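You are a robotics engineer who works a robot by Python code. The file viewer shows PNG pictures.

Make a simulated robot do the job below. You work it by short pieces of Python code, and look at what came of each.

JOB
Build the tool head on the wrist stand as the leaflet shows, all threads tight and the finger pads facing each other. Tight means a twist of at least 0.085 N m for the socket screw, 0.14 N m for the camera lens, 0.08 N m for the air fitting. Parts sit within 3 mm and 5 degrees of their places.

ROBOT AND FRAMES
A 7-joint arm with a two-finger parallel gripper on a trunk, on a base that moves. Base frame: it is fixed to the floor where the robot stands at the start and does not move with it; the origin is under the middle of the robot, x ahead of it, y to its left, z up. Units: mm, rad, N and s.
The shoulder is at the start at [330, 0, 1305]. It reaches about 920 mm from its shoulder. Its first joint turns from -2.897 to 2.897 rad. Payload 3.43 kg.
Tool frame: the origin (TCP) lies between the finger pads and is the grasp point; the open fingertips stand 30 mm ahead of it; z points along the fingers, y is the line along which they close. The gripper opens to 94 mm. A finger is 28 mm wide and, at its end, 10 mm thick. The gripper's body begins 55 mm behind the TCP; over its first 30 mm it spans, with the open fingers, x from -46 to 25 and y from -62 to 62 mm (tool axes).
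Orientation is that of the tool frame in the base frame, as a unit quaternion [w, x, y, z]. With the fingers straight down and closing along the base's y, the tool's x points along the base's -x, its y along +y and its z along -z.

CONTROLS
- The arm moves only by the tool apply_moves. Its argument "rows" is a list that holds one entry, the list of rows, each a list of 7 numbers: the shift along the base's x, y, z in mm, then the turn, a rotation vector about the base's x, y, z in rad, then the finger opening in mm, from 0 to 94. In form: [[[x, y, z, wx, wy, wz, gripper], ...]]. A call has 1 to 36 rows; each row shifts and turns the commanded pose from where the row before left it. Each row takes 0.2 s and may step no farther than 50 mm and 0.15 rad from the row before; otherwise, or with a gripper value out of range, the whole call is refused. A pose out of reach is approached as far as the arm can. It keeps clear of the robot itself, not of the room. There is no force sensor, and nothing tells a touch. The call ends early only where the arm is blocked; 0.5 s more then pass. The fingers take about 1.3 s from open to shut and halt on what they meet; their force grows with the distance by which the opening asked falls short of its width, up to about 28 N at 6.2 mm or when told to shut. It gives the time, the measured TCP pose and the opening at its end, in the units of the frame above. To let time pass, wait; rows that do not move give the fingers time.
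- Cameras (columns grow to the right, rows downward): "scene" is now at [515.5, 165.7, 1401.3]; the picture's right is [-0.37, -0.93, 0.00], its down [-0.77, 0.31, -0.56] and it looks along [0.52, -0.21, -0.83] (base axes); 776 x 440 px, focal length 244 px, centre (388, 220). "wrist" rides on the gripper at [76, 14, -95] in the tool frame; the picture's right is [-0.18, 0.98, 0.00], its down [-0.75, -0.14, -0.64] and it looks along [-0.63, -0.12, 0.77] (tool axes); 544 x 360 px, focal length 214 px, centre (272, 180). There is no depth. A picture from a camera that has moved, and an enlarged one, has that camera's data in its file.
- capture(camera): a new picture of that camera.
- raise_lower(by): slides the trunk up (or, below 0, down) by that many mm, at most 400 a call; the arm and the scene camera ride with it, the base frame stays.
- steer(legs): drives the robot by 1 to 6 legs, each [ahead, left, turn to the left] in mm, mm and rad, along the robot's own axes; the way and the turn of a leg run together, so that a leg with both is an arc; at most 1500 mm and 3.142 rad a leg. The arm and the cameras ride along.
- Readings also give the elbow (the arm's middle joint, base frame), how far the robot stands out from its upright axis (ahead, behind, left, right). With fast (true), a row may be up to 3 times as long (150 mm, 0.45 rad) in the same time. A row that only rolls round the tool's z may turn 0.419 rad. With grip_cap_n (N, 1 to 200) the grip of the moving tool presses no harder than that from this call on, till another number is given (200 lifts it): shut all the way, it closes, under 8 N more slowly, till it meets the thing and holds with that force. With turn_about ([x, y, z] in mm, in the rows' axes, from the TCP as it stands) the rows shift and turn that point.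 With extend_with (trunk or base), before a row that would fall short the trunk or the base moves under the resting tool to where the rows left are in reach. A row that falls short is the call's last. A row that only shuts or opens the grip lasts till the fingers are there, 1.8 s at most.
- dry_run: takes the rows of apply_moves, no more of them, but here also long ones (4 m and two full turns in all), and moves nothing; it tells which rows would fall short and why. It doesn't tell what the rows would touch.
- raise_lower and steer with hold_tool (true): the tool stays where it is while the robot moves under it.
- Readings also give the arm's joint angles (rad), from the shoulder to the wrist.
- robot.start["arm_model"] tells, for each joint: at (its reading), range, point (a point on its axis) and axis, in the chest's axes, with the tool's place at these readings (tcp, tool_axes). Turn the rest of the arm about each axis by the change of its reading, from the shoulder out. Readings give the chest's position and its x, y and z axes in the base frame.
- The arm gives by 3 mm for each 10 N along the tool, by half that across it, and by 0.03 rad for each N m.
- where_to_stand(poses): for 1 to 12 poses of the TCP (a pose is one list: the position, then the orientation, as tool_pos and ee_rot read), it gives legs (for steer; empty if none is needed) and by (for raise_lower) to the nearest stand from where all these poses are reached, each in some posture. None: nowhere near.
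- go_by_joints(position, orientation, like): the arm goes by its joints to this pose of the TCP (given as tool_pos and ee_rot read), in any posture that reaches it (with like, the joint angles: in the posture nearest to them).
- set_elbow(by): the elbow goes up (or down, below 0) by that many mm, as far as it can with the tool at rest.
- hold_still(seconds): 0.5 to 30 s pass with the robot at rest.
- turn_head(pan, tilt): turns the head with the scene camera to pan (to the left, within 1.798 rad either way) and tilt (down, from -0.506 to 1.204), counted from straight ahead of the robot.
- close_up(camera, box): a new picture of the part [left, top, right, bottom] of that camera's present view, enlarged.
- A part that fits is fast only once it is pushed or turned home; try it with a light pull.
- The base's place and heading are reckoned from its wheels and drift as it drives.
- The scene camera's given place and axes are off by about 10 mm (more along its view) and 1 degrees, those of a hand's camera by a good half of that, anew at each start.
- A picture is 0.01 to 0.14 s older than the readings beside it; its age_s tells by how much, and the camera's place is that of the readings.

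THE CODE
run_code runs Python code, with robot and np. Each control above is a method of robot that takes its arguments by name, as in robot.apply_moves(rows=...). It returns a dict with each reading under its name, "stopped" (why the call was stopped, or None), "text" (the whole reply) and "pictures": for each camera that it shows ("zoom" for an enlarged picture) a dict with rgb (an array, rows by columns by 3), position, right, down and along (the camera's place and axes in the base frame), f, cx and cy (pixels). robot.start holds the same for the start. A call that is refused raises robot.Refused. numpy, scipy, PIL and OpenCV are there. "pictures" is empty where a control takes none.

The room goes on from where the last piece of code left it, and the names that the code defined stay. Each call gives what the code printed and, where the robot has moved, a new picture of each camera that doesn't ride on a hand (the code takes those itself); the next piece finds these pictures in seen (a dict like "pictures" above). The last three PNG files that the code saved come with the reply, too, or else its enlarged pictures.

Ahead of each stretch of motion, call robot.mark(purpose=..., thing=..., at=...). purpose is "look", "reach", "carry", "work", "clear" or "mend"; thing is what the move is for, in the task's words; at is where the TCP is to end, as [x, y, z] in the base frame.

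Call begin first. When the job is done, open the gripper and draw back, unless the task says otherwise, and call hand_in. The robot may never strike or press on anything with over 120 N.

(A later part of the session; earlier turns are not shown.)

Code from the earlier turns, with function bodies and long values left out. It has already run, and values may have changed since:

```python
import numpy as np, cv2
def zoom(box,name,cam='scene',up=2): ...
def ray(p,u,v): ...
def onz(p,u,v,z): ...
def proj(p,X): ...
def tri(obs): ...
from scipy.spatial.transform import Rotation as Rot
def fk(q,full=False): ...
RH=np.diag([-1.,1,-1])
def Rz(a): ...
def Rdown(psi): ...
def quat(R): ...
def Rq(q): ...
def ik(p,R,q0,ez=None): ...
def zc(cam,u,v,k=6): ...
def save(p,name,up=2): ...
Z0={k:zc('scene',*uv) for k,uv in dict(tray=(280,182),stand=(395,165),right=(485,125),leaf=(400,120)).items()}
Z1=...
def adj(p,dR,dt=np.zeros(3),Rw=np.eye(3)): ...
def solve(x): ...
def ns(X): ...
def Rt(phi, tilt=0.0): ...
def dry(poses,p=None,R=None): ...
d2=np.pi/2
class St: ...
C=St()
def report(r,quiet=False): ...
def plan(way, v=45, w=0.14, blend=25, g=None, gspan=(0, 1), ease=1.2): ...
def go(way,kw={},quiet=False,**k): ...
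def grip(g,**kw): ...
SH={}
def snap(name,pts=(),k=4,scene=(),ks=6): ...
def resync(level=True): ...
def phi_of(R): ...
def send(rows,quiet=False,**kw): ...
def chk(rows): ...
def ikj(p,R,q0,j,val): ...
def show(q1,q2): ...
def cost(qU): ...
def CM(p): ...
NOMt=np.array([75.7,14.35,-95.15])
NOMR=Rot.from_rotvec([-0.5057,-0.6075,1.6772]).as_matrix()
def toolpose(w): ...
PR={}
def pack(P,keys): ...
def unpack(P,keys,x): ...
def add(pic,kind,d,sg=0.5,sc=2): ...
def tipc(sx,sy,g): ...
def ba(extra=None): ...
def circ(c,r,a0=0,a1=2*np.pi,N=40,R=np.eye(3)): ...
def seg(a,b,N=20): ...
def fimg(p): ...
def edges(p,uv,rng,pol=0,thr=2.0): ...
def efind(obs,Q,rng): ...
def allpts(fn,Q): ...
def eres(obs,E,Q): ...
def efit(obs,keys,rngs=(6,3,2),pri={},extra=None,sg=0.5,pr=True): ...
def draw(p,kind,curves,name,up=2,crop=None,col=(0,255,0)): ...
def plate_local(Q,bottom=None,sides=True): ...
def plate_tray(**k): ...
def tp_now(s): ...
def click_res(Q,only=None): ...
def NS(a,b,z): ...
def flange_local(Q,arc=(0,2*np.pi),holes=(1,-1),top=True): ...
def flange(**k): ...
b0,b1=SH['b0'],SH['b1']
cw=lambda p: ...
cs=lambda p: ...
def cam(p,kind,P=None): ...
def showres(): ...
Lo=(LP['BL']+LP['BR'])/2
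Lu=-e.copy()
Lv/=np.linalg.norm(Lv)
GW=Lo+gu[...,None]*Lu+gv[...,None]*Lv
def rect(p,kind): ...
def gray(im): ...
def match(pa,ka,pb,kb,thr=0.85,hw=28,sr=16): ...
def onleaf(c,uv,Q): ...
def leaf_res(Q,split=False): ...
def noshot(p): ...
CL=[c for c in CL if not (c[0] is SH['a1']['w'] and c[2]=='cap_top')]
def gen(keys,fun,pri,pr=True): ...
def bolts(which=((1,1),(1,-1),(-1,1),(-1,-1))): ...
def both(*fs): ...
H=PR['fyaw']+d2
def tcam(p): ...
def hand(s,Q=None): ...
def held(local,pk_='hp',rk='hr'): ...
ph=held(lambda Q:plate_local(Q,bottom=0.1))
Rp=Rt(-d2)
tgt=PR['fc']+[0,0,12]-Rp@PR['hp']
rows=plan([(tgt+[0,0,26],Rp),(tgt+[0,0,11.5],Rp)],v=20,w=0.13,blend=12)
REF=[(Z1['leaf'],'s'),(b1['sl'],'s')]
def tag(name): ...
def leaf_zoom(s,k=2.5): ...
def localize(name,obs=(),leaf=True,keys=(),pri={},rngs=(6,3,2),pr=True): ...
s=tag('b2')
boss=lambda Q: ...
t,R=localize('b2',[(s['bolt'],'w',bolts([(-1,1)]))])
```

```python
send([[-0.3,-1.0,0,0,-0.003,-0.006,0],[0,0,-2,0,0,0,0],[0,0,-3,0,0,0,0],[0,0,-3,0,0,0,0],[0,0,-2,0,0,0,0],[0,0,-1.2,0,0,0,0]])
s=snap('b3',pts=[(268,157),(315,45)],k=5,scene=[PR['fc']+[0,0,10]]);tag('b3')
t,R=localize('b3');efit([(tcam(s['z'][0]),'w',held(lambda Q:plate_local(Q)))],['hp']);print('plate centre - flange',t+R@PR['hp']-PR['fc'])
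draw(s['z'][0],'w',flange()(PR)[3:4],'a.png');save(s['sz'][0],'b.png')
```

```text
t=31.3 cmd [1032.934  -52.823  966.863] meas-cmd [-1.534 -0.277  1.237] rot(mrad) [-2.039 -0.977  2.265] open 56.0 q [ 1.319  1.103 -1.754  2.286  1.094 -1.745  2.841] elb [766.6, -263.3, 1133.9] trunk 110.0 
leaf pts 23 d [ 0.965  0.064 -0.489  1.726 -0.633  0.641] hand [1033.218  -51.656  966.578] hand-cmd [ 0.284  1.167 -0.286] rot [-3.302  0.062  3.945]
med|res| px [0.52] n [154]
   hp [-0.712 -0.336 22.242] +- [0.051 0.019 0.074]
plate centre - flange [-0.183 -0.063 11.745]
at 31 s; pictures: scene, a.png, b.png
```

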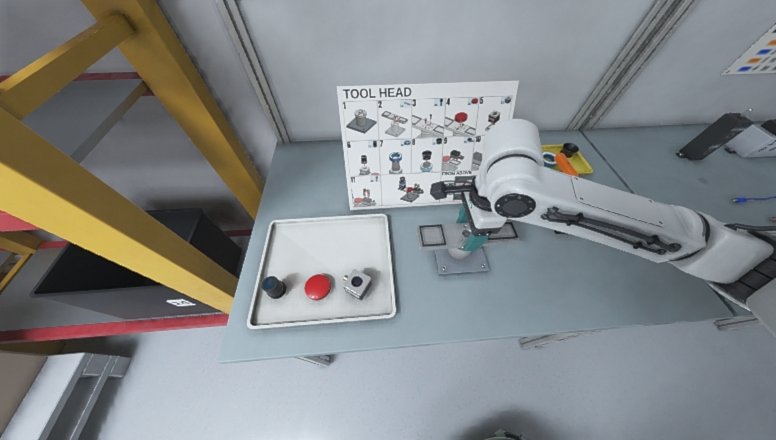

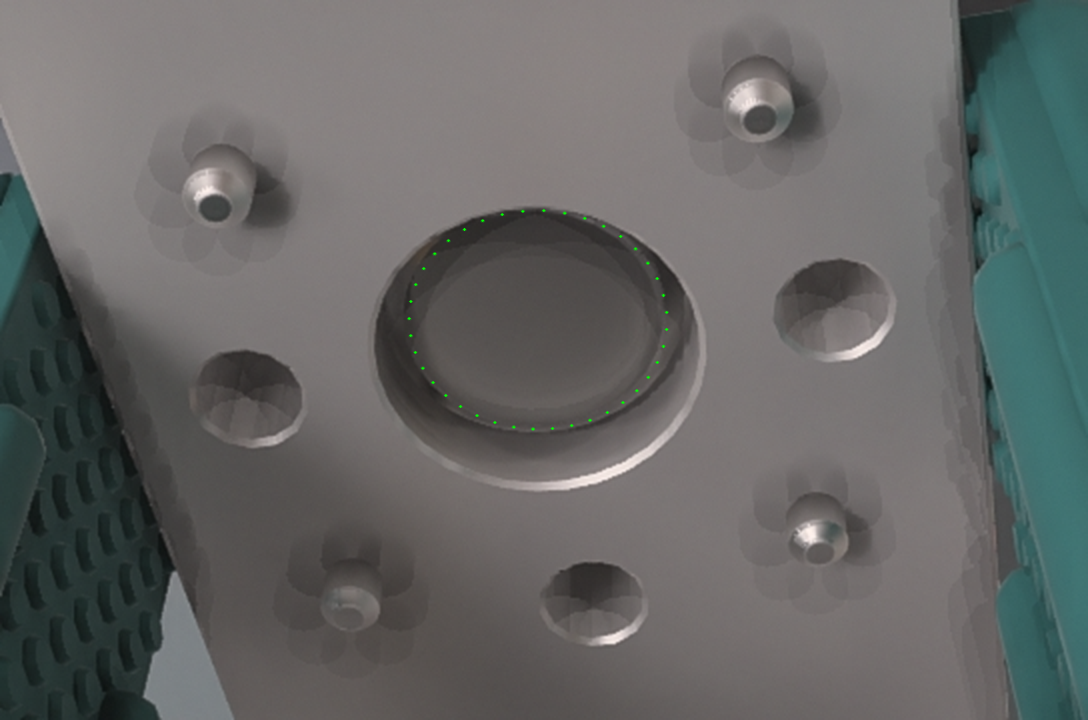

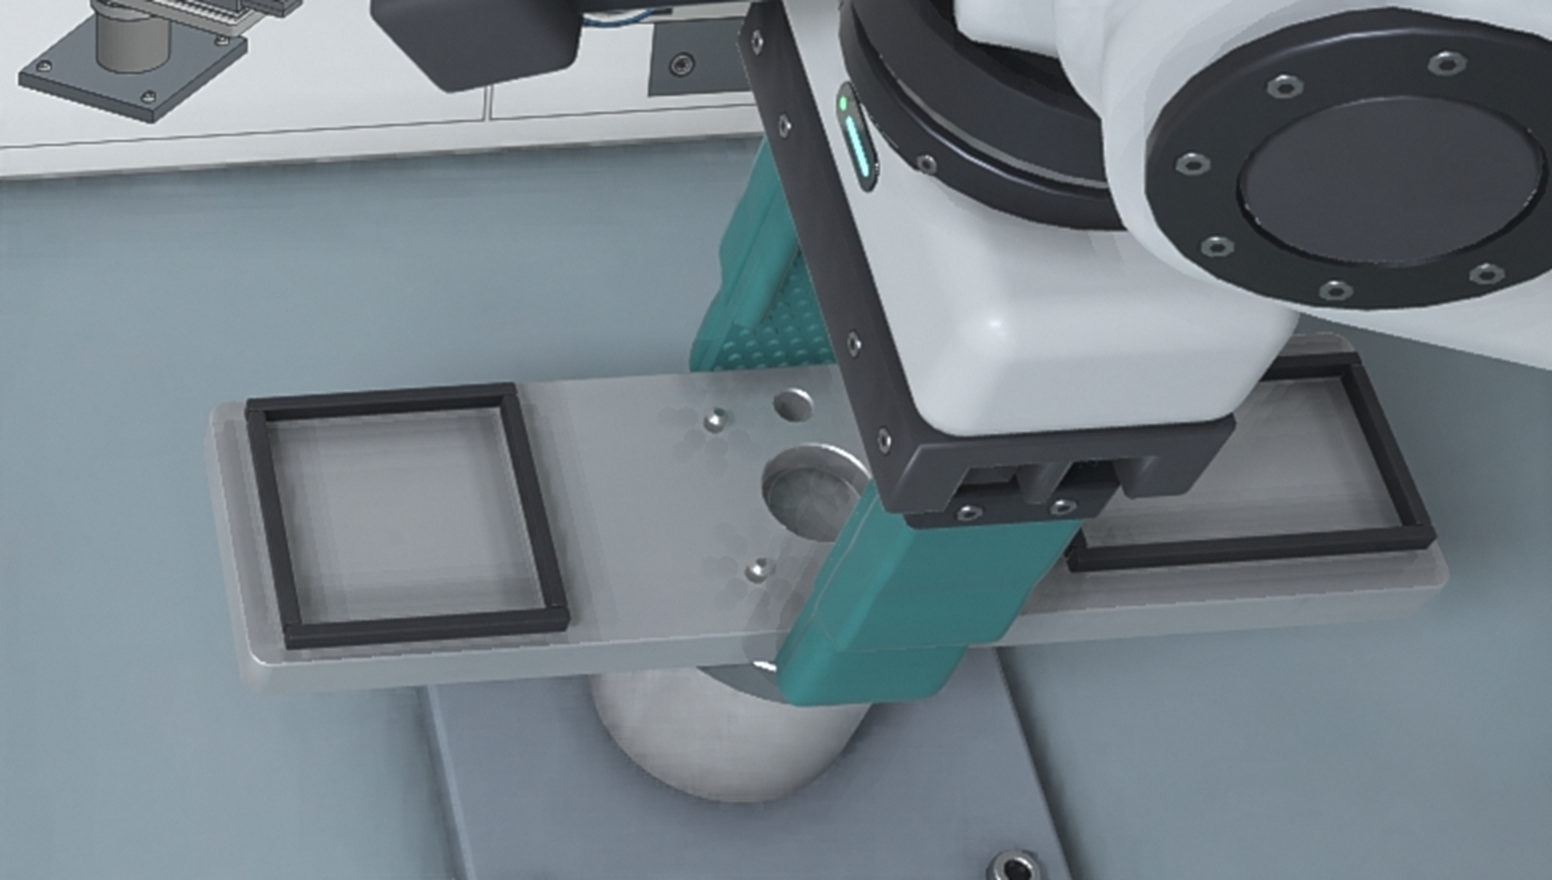

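```python
send([[0,0,-1.5,0,0,0,0],[0,0,0,0,0,0,0]],quiet=True)
robot.mark(purpose='clear',thing='adapter plate',at=[1033,-52,1010])
send([[0,0,1.0,0,0,0,66],[0,0,0,0,0,0,70]],quiet=True)
go([(C.p+[0,0,25],C.R),(C.p+[4,-12,48],Rt(-1.25))],v=25,g=70)
s=snap('c0',pts=[PR['fc']+[0,0,12]],k=4,scene=[PR['fc']+[0,0,10]]);tag('c0')
t,R=localize('c0')
PR['pc2']=PR['fc']+[0,0,12];PR['pyaw2']=PR['fyaw']
def plate_on(**k): return lambda Q:[c@Rz(Q['pyaw2']).T+Q['pc2'] for c in plate_local(Q,**k)]
efit([(s['z'][0],'w',plate_on())],['pc2','pyaw2']);print(PR['pc2']-PR['fc'],PR['pyaw2']-PR['fyaw'])
draw(s['z'][0],'w',plate_on()(PR),'a.png');draw(s['sz'][0],'s',plate_on()(PR),'b.png')
```

```text
t=34.7 cmd [1036.934  -64.823 1014.363] meas-cmd [ 1.266  1.323 -0.163] rot(mrad) [-0.     0.    -0.933] open 70.0 q [ 1.304  1.206 -1.651  2.307  1.244 -1.756  2.539] elb [776.6, -279.1, 1170.3] trunk 110.0 
leaf pts 27 d [ 0.013  0.087  0.177  0.07  -0.125  0.058] hand [1038.842  -62.929 1013.374] hand-cmd [ 1.908  1.894 -0.989] rot [-0.575  0.664 -1.726]
med|res| px [0.48] n [172]
   pc2 [1033.316  -51.991  944.439] +- [0.028 0.063 0.128]
   pyaw2 -1.8753 +- 0.001
[ 0.382  0.255 11.848] -0.004409446454590071
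at 35 s; pictures: scene, a.png, b.png
```

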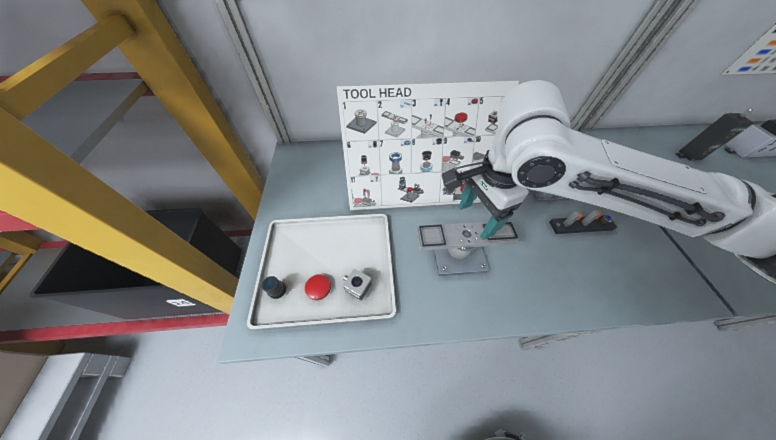

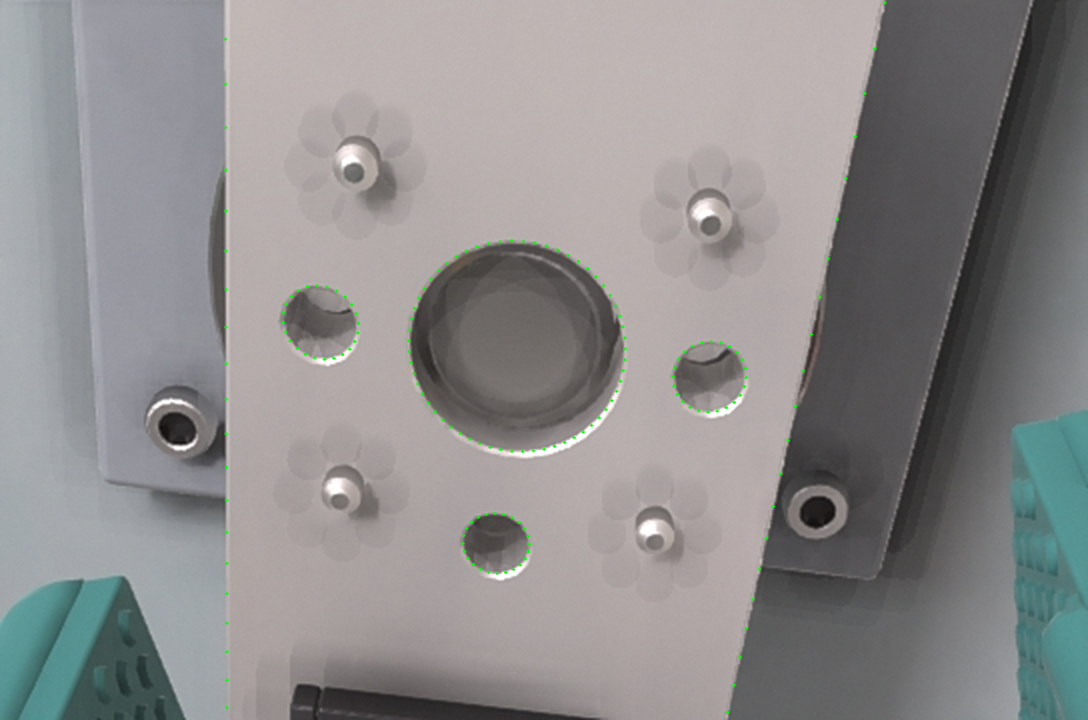

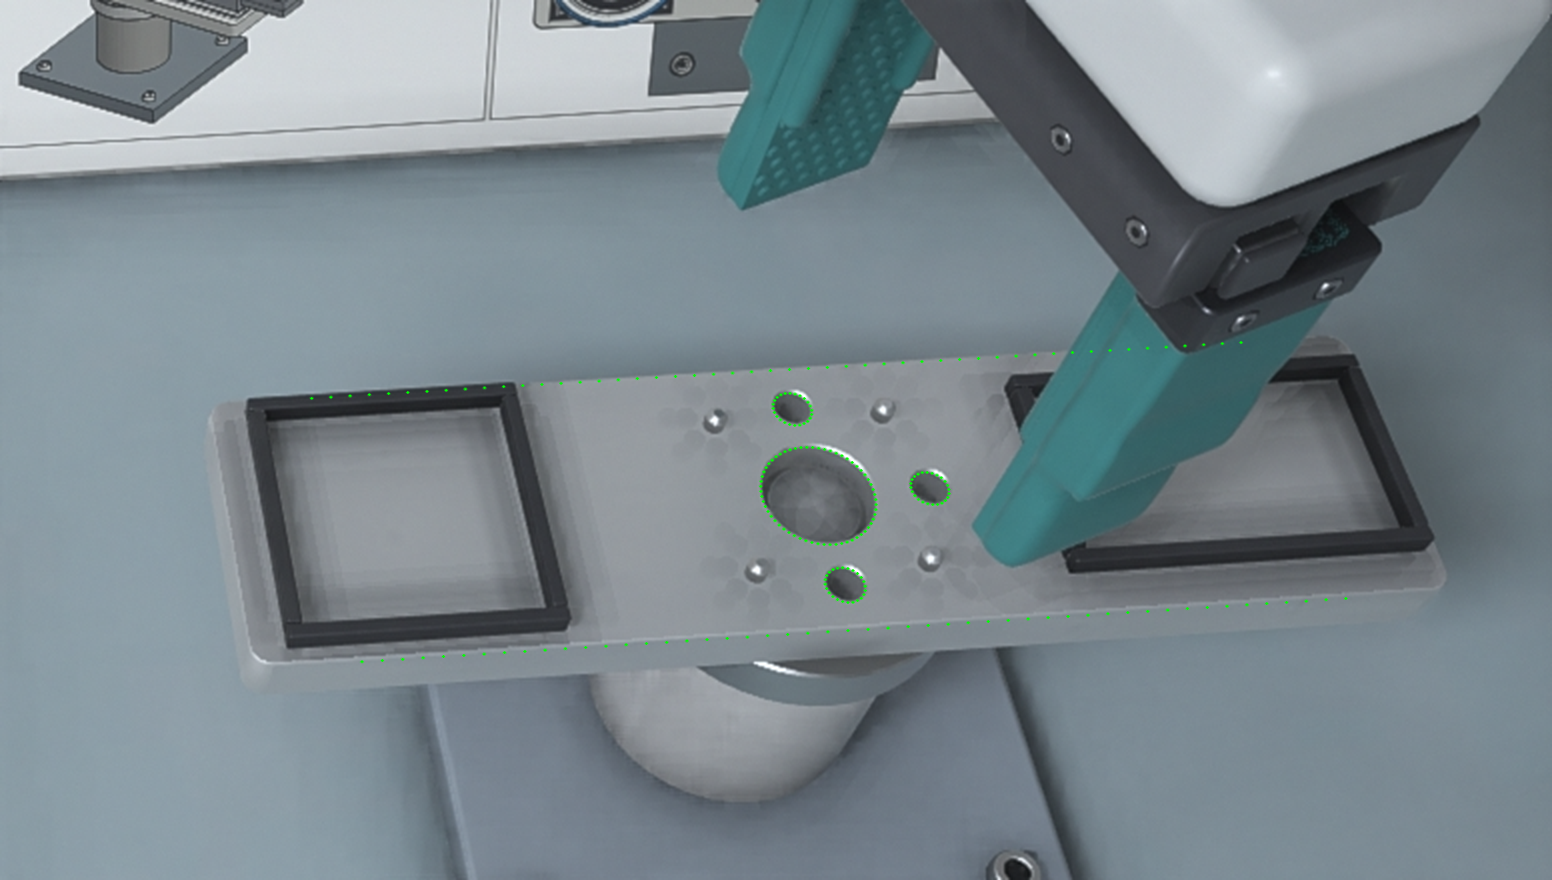

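```python
efit([(s['z'][0],'w',plate_on()),(s['sz'][0],'s',plate_on())],['pc2','pyaw2'],pr=False);print(PR['pc2']-PR['fc'],PR['pyaw2']-PR['fyaw'])
def toplate(X): return Rz(PR['pyaw2']).T@(X-PR['pc2'])
def frompl(X): return np.asarray(X,float)@Rz(PR['pyaw2']).T+PR['pc2']
cb=cam(tcam(SH['b2']['z'][0]),'w');Rh=Rot.from_rotvec(PR['hr']).as_matrix()@RH
for a,b in [((353,172),(758,568)),((709,224),(716,418)),((339,494),(932,556)),((655,540),(885,408))]:
    X,rs=tri([(cam(s['z'][0],'w'),a[0]/2,a[1]/2),(cam(s['sz'][0],'s'),b[0]/2,b[1]/2)]);print(toplate(X),rs)
s['fr']=zc('scene',*proj(cam(s['s'],'s'),frompl([-72,0,0])),6)
for uv in [(248,398),(513,383),(569,612),(287,629),(1355,356),(1007,376),(1067,555),(1433,535)]: print(toplate(onz(cam(s['sz'][0],'s'),uv[0]/2,uv[1]/2,PR['pc2'][2]+4)))
S2=PR['s2'].copy()
robot.mark(purpose='reach',thing='socket screw in the holder',at=[float(v) for v in S2+[0,0,22]])
rows=plan([(NS(1040,120,1040),Rt(-0.7)),(NS(1105,-75,1045),Rt(0.2))],g=30)
t=chk(rows);print(t)
if t.startswith('every'):
    send(rows)
    s=snap('c1',pts=[(PR['s1']+PR['s2'])/2,PR['key5']],k=3.5);tag('c1');tp_now(s)
    save(s['w'],'a.png');save(s['z'][0],'b.png');save(s['z'][1],'c.png')
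```

```text
[ 0.498  0.475 12.381] -0.005424100148785804
[-15.617 -16.179   2.851] [0.356 0.356]
[-15.67   15.941   2.896] [0.292 0.292]
[ 15.957 -16.166   3.25 ] [0.036 0.036]
[16.449 16.032  2.846] [0.237 0.237]
[-102.753   25.723    4.   ]
[-52.639  25.586   4.   ]
[-52.325 -23.304   4.   ]
[-103.015  -23.162    4.   ]
[107.764  20.526   4.   ]
[40.54 20.67  4.  ]
[ 40.024 -18.095   4.   ]
[107.842 -18.676   4.   ]
every row is in reach
t=37.6 cmd [1033.458 -398.264 1045.   ] meas-cmd [1.242 0.464 0.2  ] rot(mrad) [-3.994  0.2    2.042] open 29.7 q [ 1.538  1.447 -1.585  1.621  1.443 -1.564  0.183] elb [697.1, -326.7, 1256.2] trunk 110.0 
hand-cmd [ 0.278  0.051 -0.662] rot mrad [-4.259 -1.237  1.757]
at 38 s; pictures: scene, a.png, b.png, c.png
```

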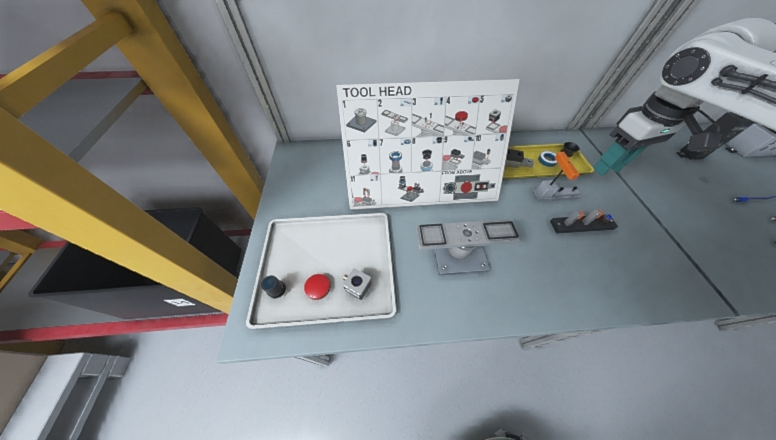

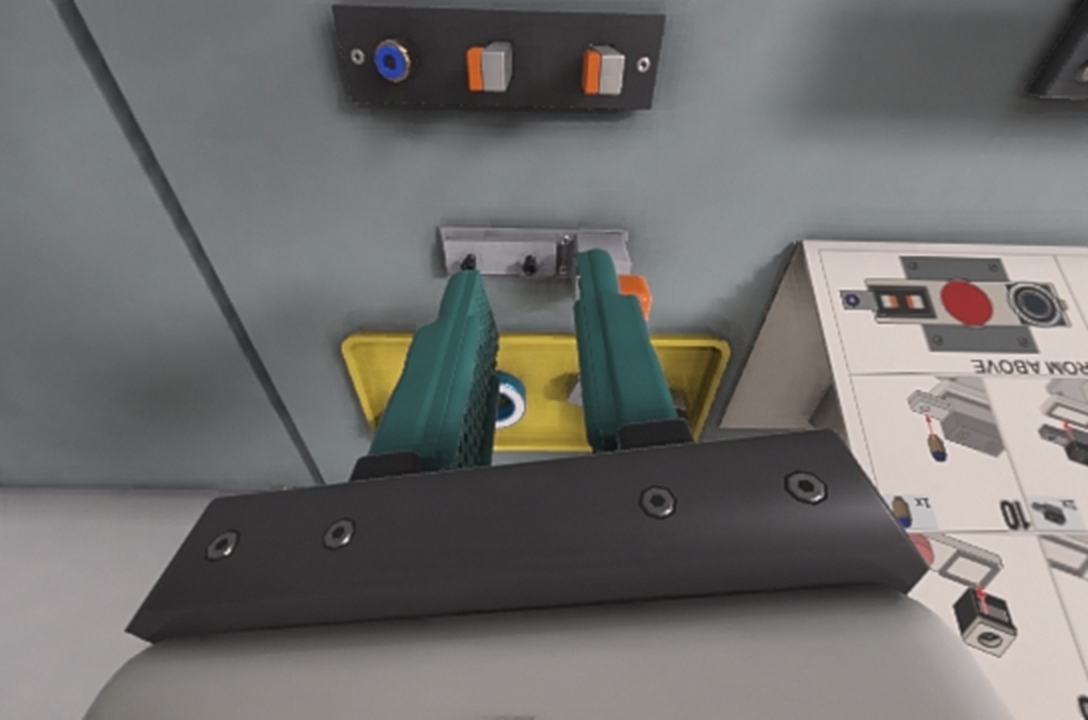

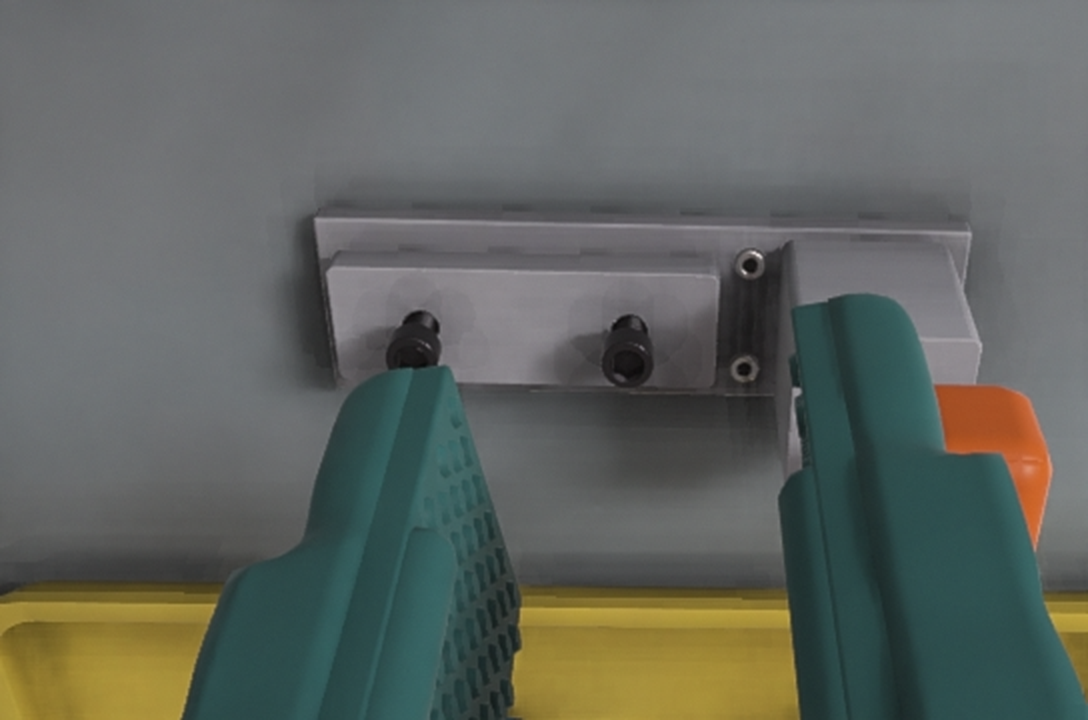

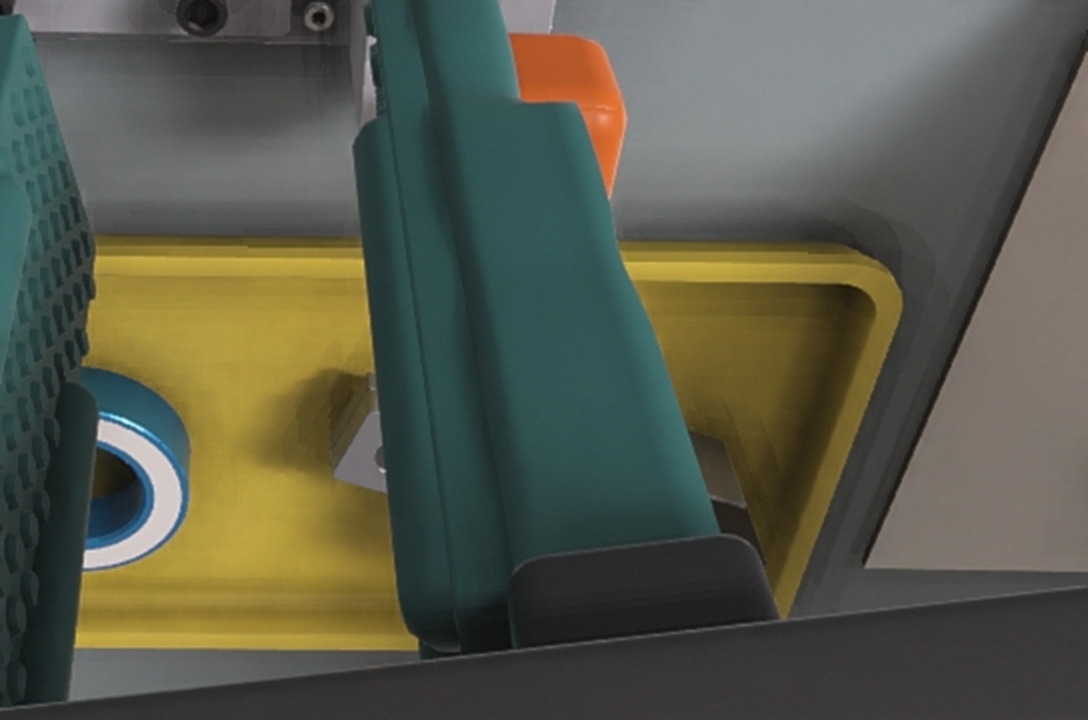

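```python
s['rack']=zc('wrist',250,30,3);s['rackL']=zc('wrist',220,32,6);s['rackR']=zc('wrist',290,32,6);s['scr']=zc('wrist',260,128,6);s['sr']=zc('scene',550,176,6);s['splate']=zc('scene',468,240,6);tag('c1')
t,R=localize('c1')
rows=plan([(S2+NS(-15,-5,130),Rt(1.2)),(S2+[0,0,110],Rt(d2)),(S2+[0,0,58],Rt(d2))],g=24,v=30)
t=chk(rows);print(t)
if t.startswith('every'):
    send(rows)
    s=snap('c2',pts=[S2+[0,0,-5],PR['s1']],k=5,scene=[S2+[0,0,40]]);tag('c2');tp_now(s)
    save(s['w'],'a.png');save(s['z'][0],'b.png');save(s['sz'][0],'c.png')
```

```text
leaf pts 34 d [-0.349  0.793 -0.425 -1.183  1.248 -0.736] hand [1033.253 -397.586 1043.847] hand-cmd [-0.205  0.678 -1.153] rot [-5.441  0.014  1.024]
every row is in reach
t=40.7 cmd [1075.232 -457.201  943.276] meas-cmd [ 1.368 -0.199 -0.776] rot(mrad) [0.423 2.798 1.862] open 24.4 q [ 1.295  1.354 -1.682  1.072  1.435 -1.375 -1.47 ] elb [781.8, -293.2, 1219.4] trunk 110.0 
hand-cmd [ 1.99   0.934 -1.076] rot mrad [3.673 2.698 0.13 ]
at 41 s; pictures: scene, a.png, b.png, c.png
```

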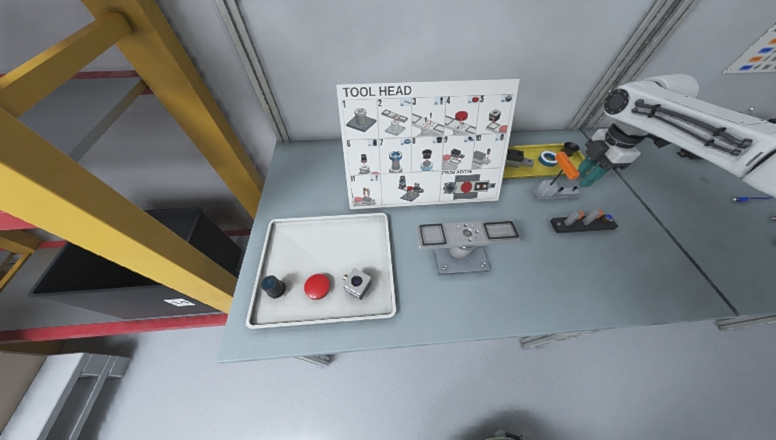

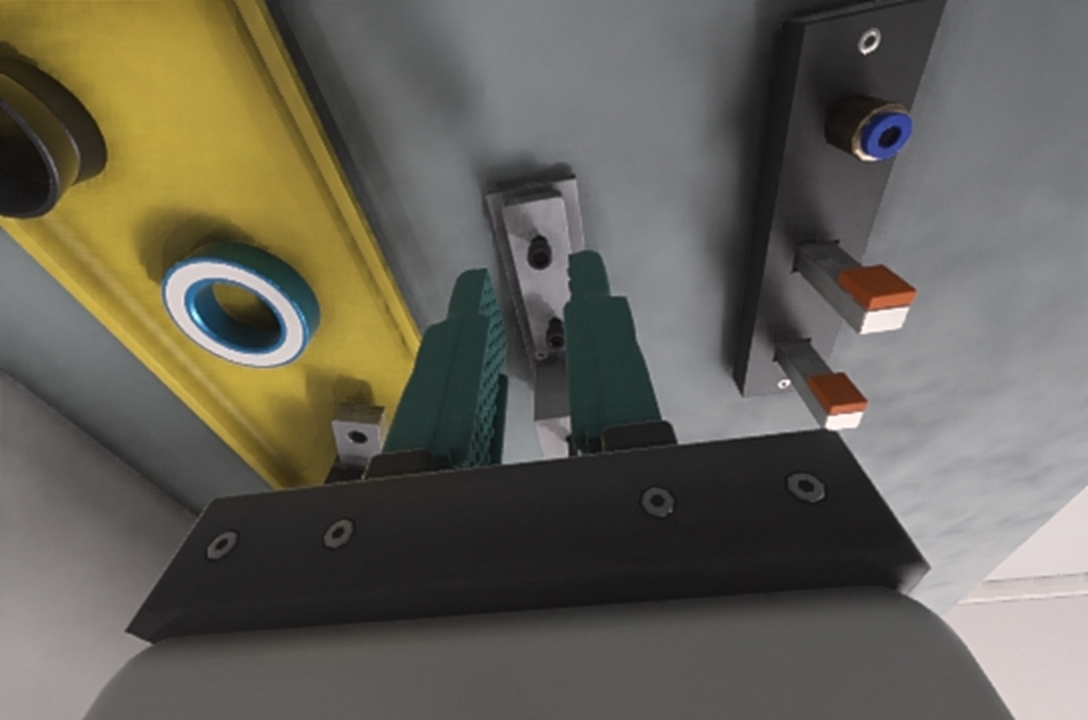

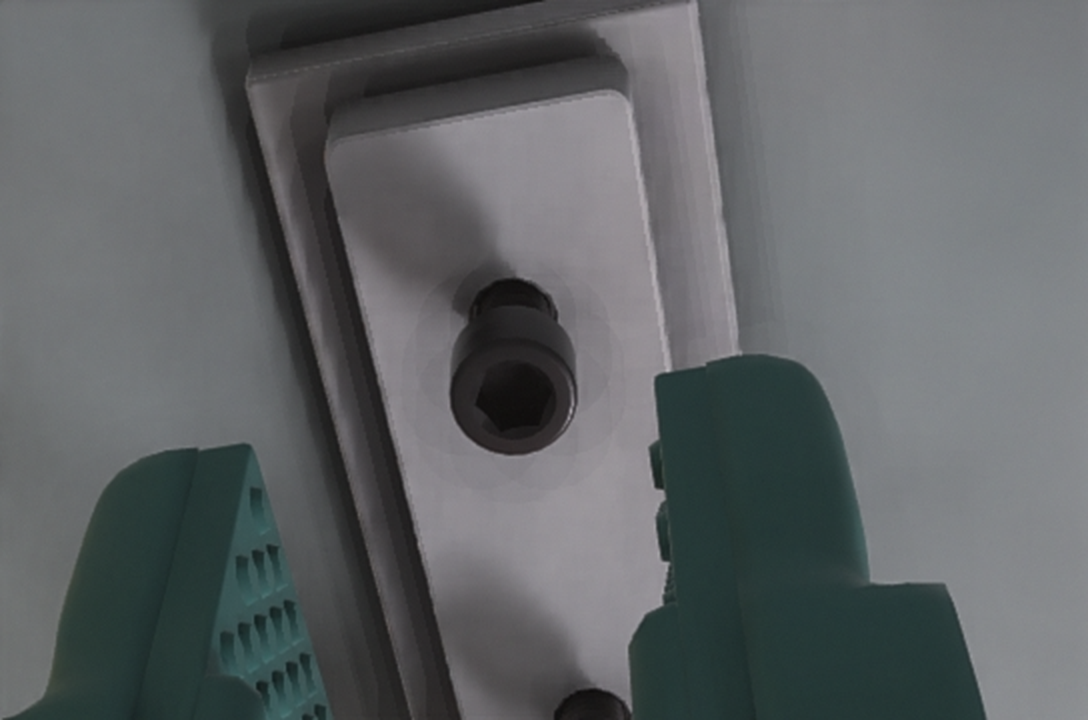

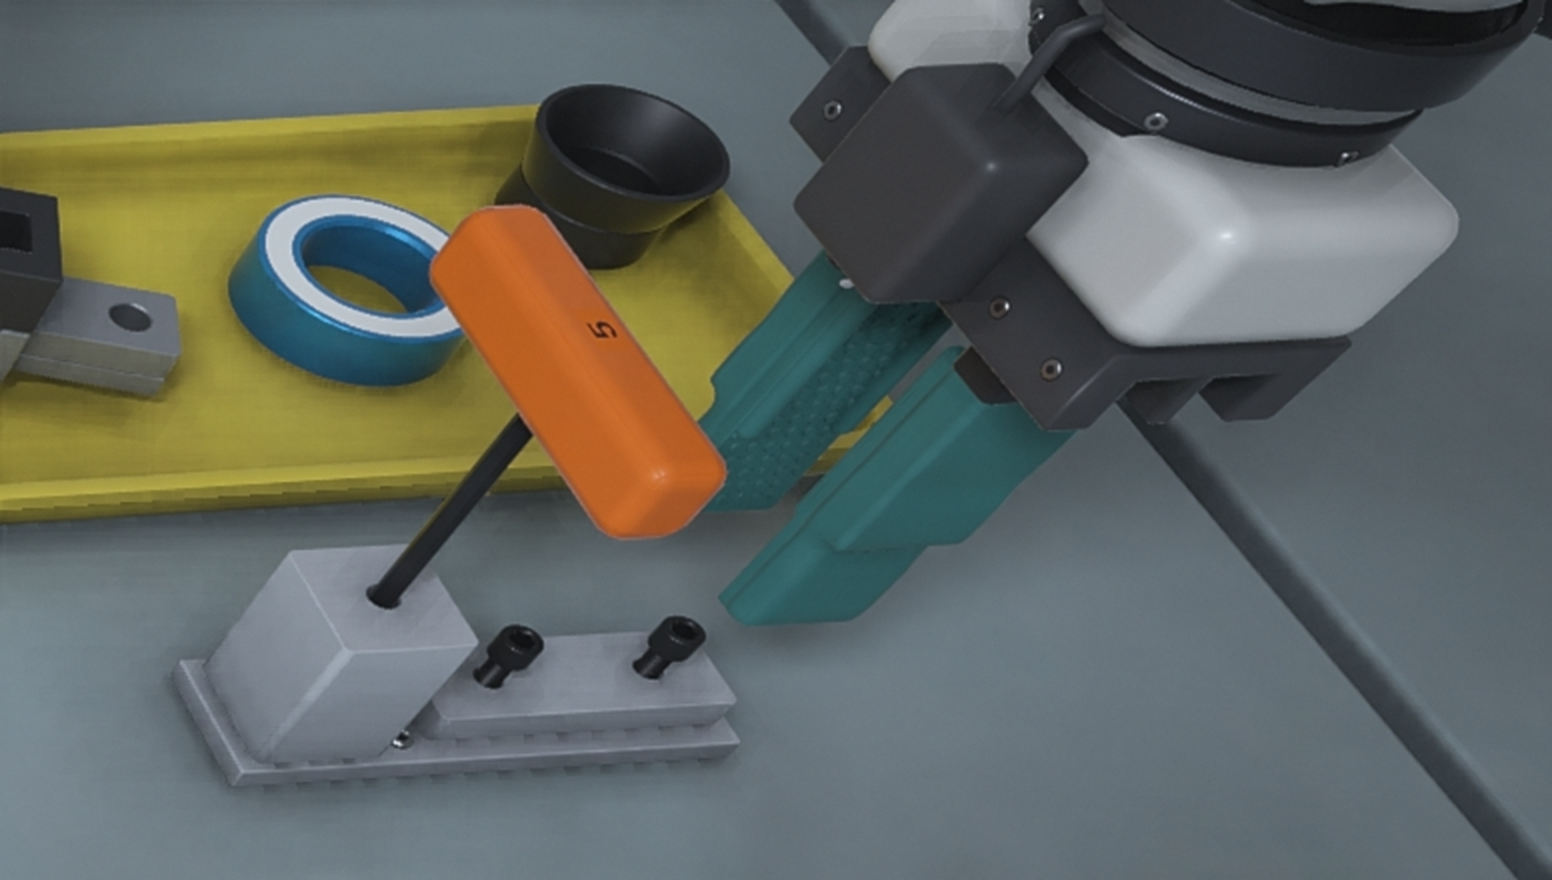

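```python
s=SH['c2'];s['rack']=zc('wrist',420,110,1.8);s['fit']=zc('wrist',435,55,4);s['ring']=zc('wrist',120,155,4);s['hood']=zc('wrist',30,70,3);s['f1']=zc('wrist',425,165,3.5);tag('c2')
c1=SH['c1']
save(c1['scr'],'a.png');save(c1['rack'],'b.png');save(s['rack'],'c.png')
```

```text
at 41 s; pictures: a.png, b.png, c.png
```

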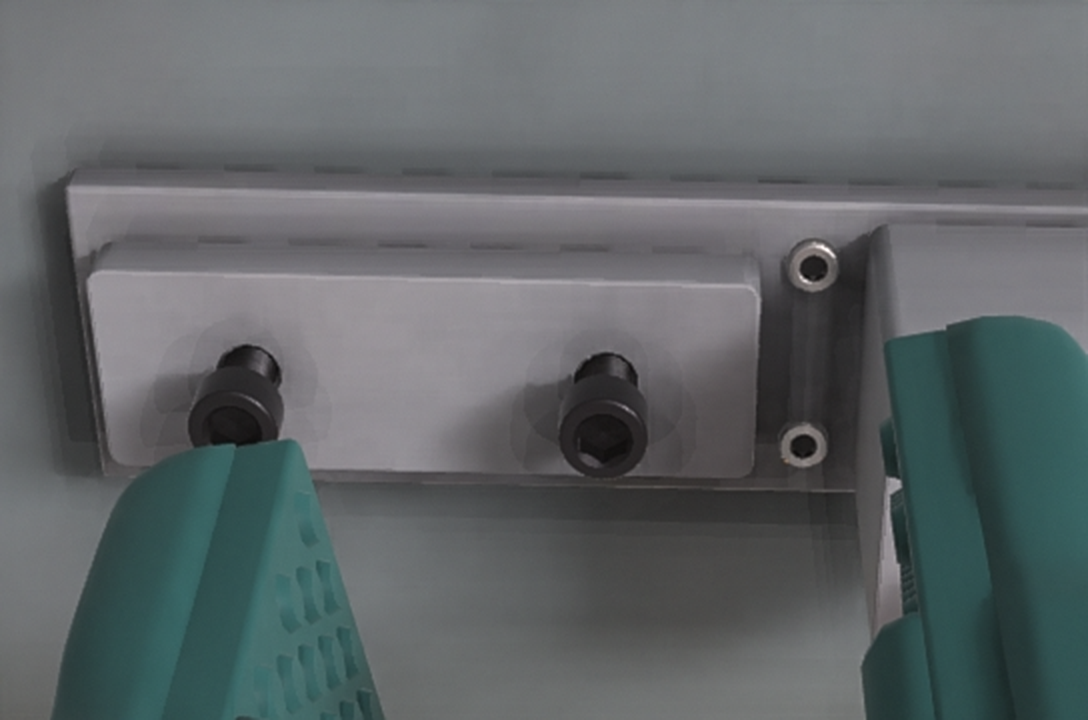

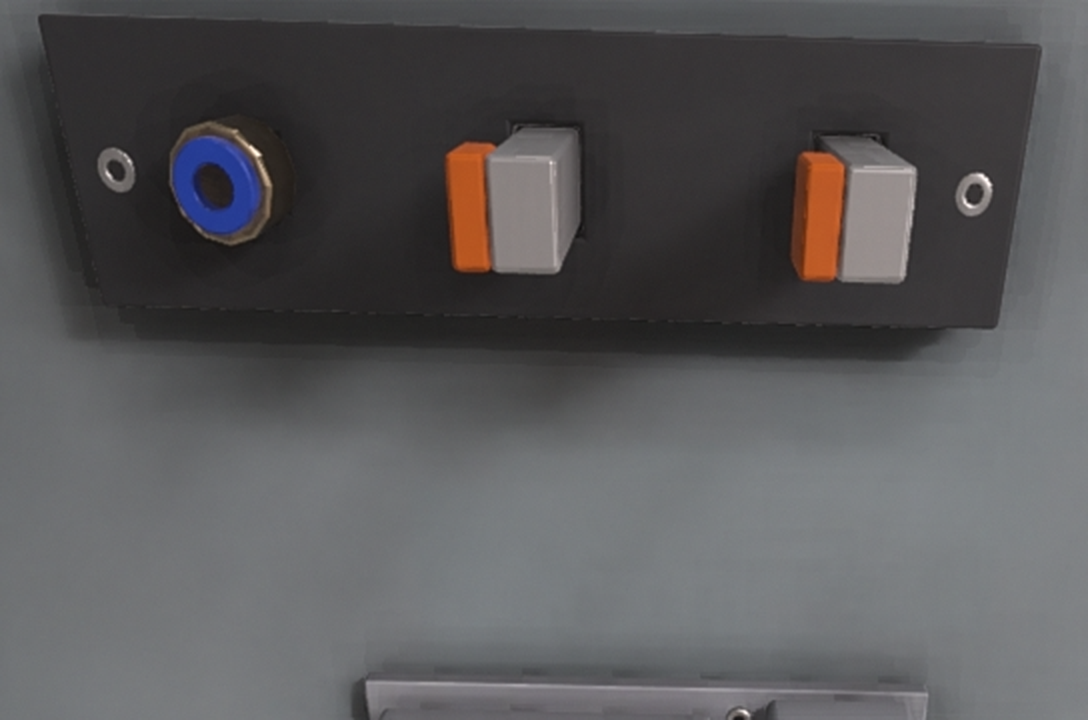

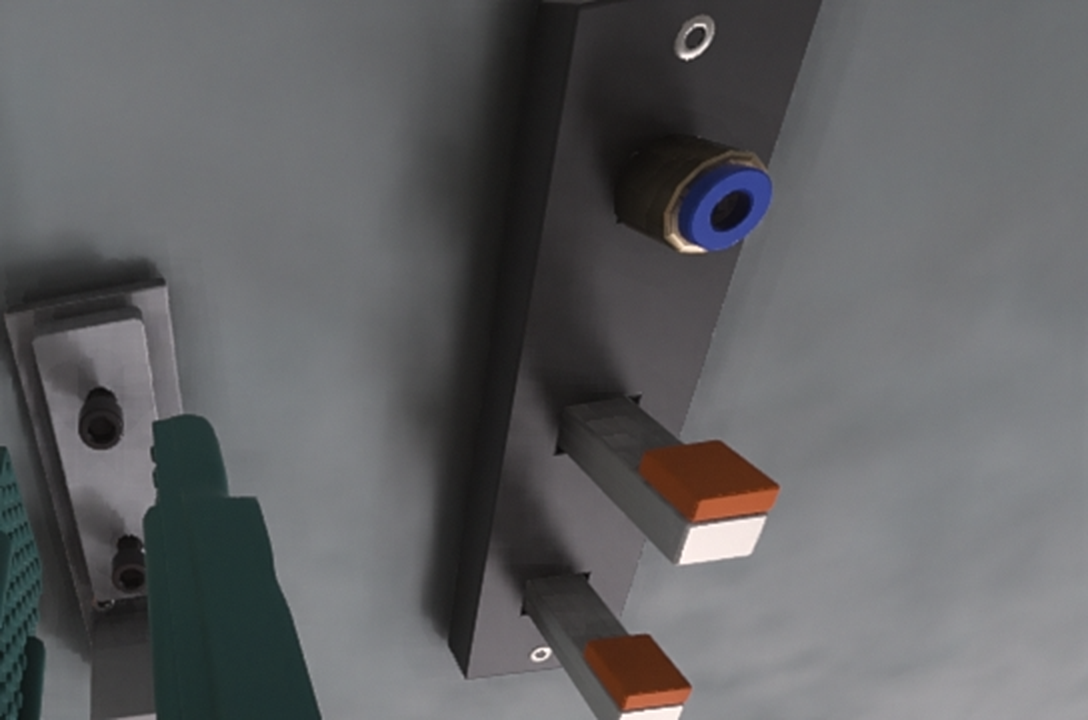

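```python
c2=SH['c2'];n0=len(CL)
add(c1['scr'],'w',dict(s1=(603,438),s2=(235,427),kh_scr=(814,267),kh_scr2=(803,445)),0.8)
add(c1['rack'],'w',dict(rkR=(116,170),rkL=(974,194),fit_top=(212,186),f2_top=(522,213),f1_top=(876,224)),0.6)
add(c2['rack'],'w',dict(rkR=(694,37),rkL=(541,654),fit_top=(731,209),f2_top=(722,539),s1=(130,574)),0.5)
add(c2['z'][0],'w',dict(s2=(515,396)),0.8)
add(Z0['right'],'s0',dict(rkR=(1190,743),rkL=(679,769),fit_top=(1147,684),f2_top=(1002,618),f1_top=(815,627)),0.7)
add(c2['sz'][0],'s',dict(s1=(521,640),s2=(682,631),kh_scr=(402,739)),0.7)
new=['rkR','rkL','fit_top','f2_top','f1_top','kh_scr2']
def init(names):
    for k in names:
        ob=[(cam(p,kind),u,v) for p,kind,kk,u,v,sg in CL if kk==k]
        if len(ob)>1: PR[k],rs=tri(ob);print(k,PR[k],rs)
init(new[:-1]+['s1','s2','kh_scr']);CL=[c for c in CL if c[2]!='kh_scr2']
u2=new[:-1]+['s1','s2','kh_scr']
SPW=np.array([.7,.7,.7,2,2,2])
def lres(s,Q):
    r=[np.zeros(0)]
    for a,ka,b,kb,m in s.get('LM',[]):
        D=onleaf(cam(a,ka,Q),m[:,:2],Q)-onleaf(cam(b,kb,Q),m[:,2:],Q);r.append(np.r_[D@Lu,D@Lv]/0.3)
    return np.concatenate(r)
s_=gen(u2+['d_c1','d_c2'],lambda Q:np.r_[click_res(Q,only=u2),lres(c1,Q)],{k:(np.zeros(6),SPW) for k in('d_c1','d_c2')})
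t,R=hand(c2);print('screw in tool',R.T@(PR['s2']-t),'hand-cmd',t-c2['cp'],ns(PR['s2']),ns(PR['s1']))
PR.update(sR=5.,sh=7.,shole=-13.)
def screwc(k): return lambda Q:[circ(Q[k]+[0,0,-0.4],Q['sR'],H+d2-1.3,H+d2+1.3,20),circ(Q[k]+[0,0,-Q['sh']],Q['sR'],H-d2-1.3,H-d2+1.3,20),circ(Q[k]+[0,0,Q['shole']],3.4,H-d2-1.3,H-d2+1.3,20)]
draw(c2['z'][0],'w',screwc('s2')(PR),'a.png')
```

```text
rkR [ 955.869 -469.276  874.917] [0.554 0.77  0.362]
rkL [ 998.444 -332.069  874.91 ] [0.417 0.76  0.45 ]
fit_top [ 962.237 -448.336  896.208] [0.584 0.787 0.372]
f2_top [ 977.032 -400.682  920.178] [0.525 0.776 0.353]
f1_top [ 991.794 -353.359  919.595] [0.099 0.099]
s1 [1087.005 -419.179  885.232] [0.042 0.148 0.427 0.2   0.2  ]
s2 [1074.911 -456.732  885.667] [0.135 0.152 0.744 0.465 0.347]
kh_scr [1082.996 -394.207  864.654] [0.317 0.17  0.125 0.204]
   rkR [ 956.013 -469.93   874.361] +- [0.216 0.298 0.355]
   rkL [ 998.515 -332.323  874.484] +- [0.189 0.22  0.39 ]
   fit_top [ 962.356 -448.911  895.714] +- [0.201 0.277 0.323]
   f2_top [ 977.072 -401.051  919.731] +- [0.178 0.24  0.293]
   f1_top [ 991.969 -353.354  919.549] +- [0.198 0.216 0.429]
   s1 [1087.191 -419.506  884.758] +- [0.208 0.253 0.3  ]
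   s2 [1075.155 -457.281  885.078] +- [0.218 0.266 0.291]
   kh_scr [1083.13  -394.069  864.811] +- [0.242 0.25  0.339]
   d_c1 [-0.041  0.835 -0.543 -1.181  1.385 -0.236] +- [0.294 0.293 0.328 0.862 1.165 0.599]
   d_c2 [-0.178 -1.154 -0.003 -0.702 -0.744  1.253] +- [0.379 0.463 0.351 1.902 1.839 1.672]
screw in tool [ 0.523  1.681 57.102] hand-cmd [ 1.796 -0.242 -1.101] [1162.278 -119.056  885.078] [1162.61   -79.411  884.758]
at 41 s; pictures: a.png
```

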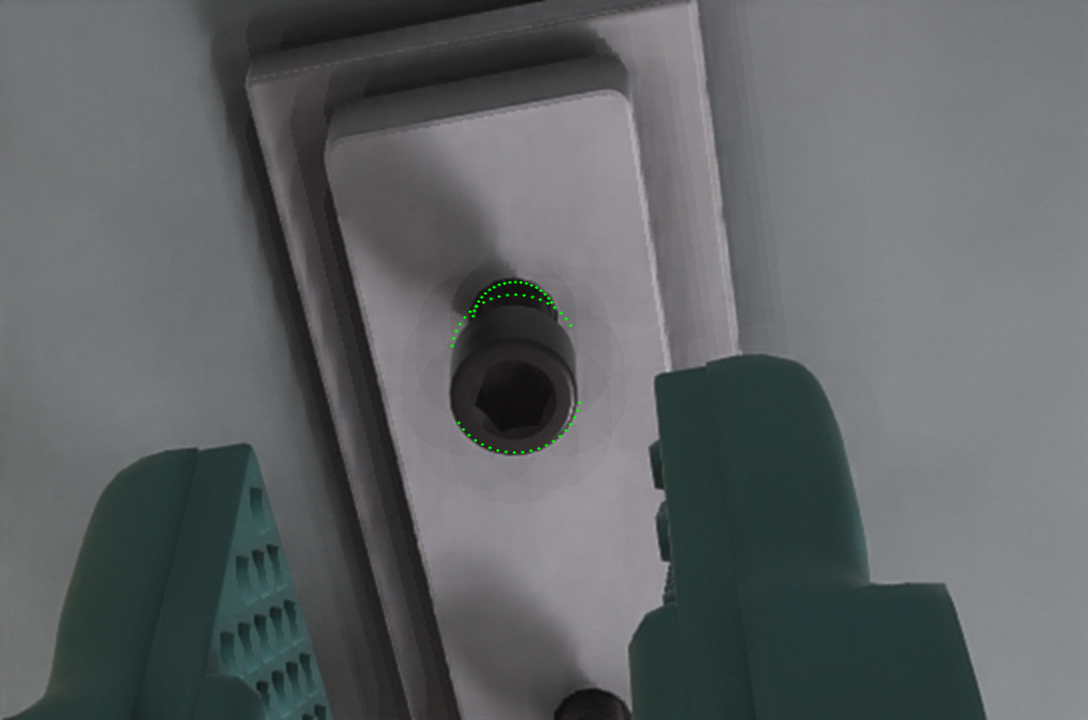

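```python
off=t-c2['cp'];tg=PR['s2']+[0,0,25.5]-off
robot.mark(purpose='reach',thing='socket screw in the holder',at=[float(v) for v in tg])
go([(np.r_[tg[:2],930],C.R),(tg,C.R)],g=18,v=12,blend=8)
s=snap('c3',pts=[S2],k=6,scene=[S2+[0,0,20]]);s['rack']=zc('wrist',450,120,1.8);tag('c3');tp_now(s)
save(s['z'][0],'a.png');save(s['sz'][0],'b.png')
def bright(p,name,up=2,gam=0.55,curves=None,kind='w'):
    q=dict(p);q['rgb']=(255*(p['rgb']/255.)**gam).astype(np.uint8)
    draw(q,kind,curves or [],name,up)
PR['sh']=5.7
bright(s['z'][0],'a.png',curves=screwc('s2')(PR))
```

```text
t=41.9 cmd [1073.359 -457.039  911.678] meas-cmd [ 1.741  0.339 -0.878] rot(mrad) [ 2.798 -0.423  1.862] open 18.4 q [ 1.276  1.309 -1.707  1.018  1.415 -1.321 -1.494] elb [786.5, -285.9, 1204.4] trunk 110.0 
hand-cmd [ 1.2    1.384 -1.597] rot mrad [ 3.256 -3.043  1.652]
at 42 s; pictures: scene, b.png, a.png
```

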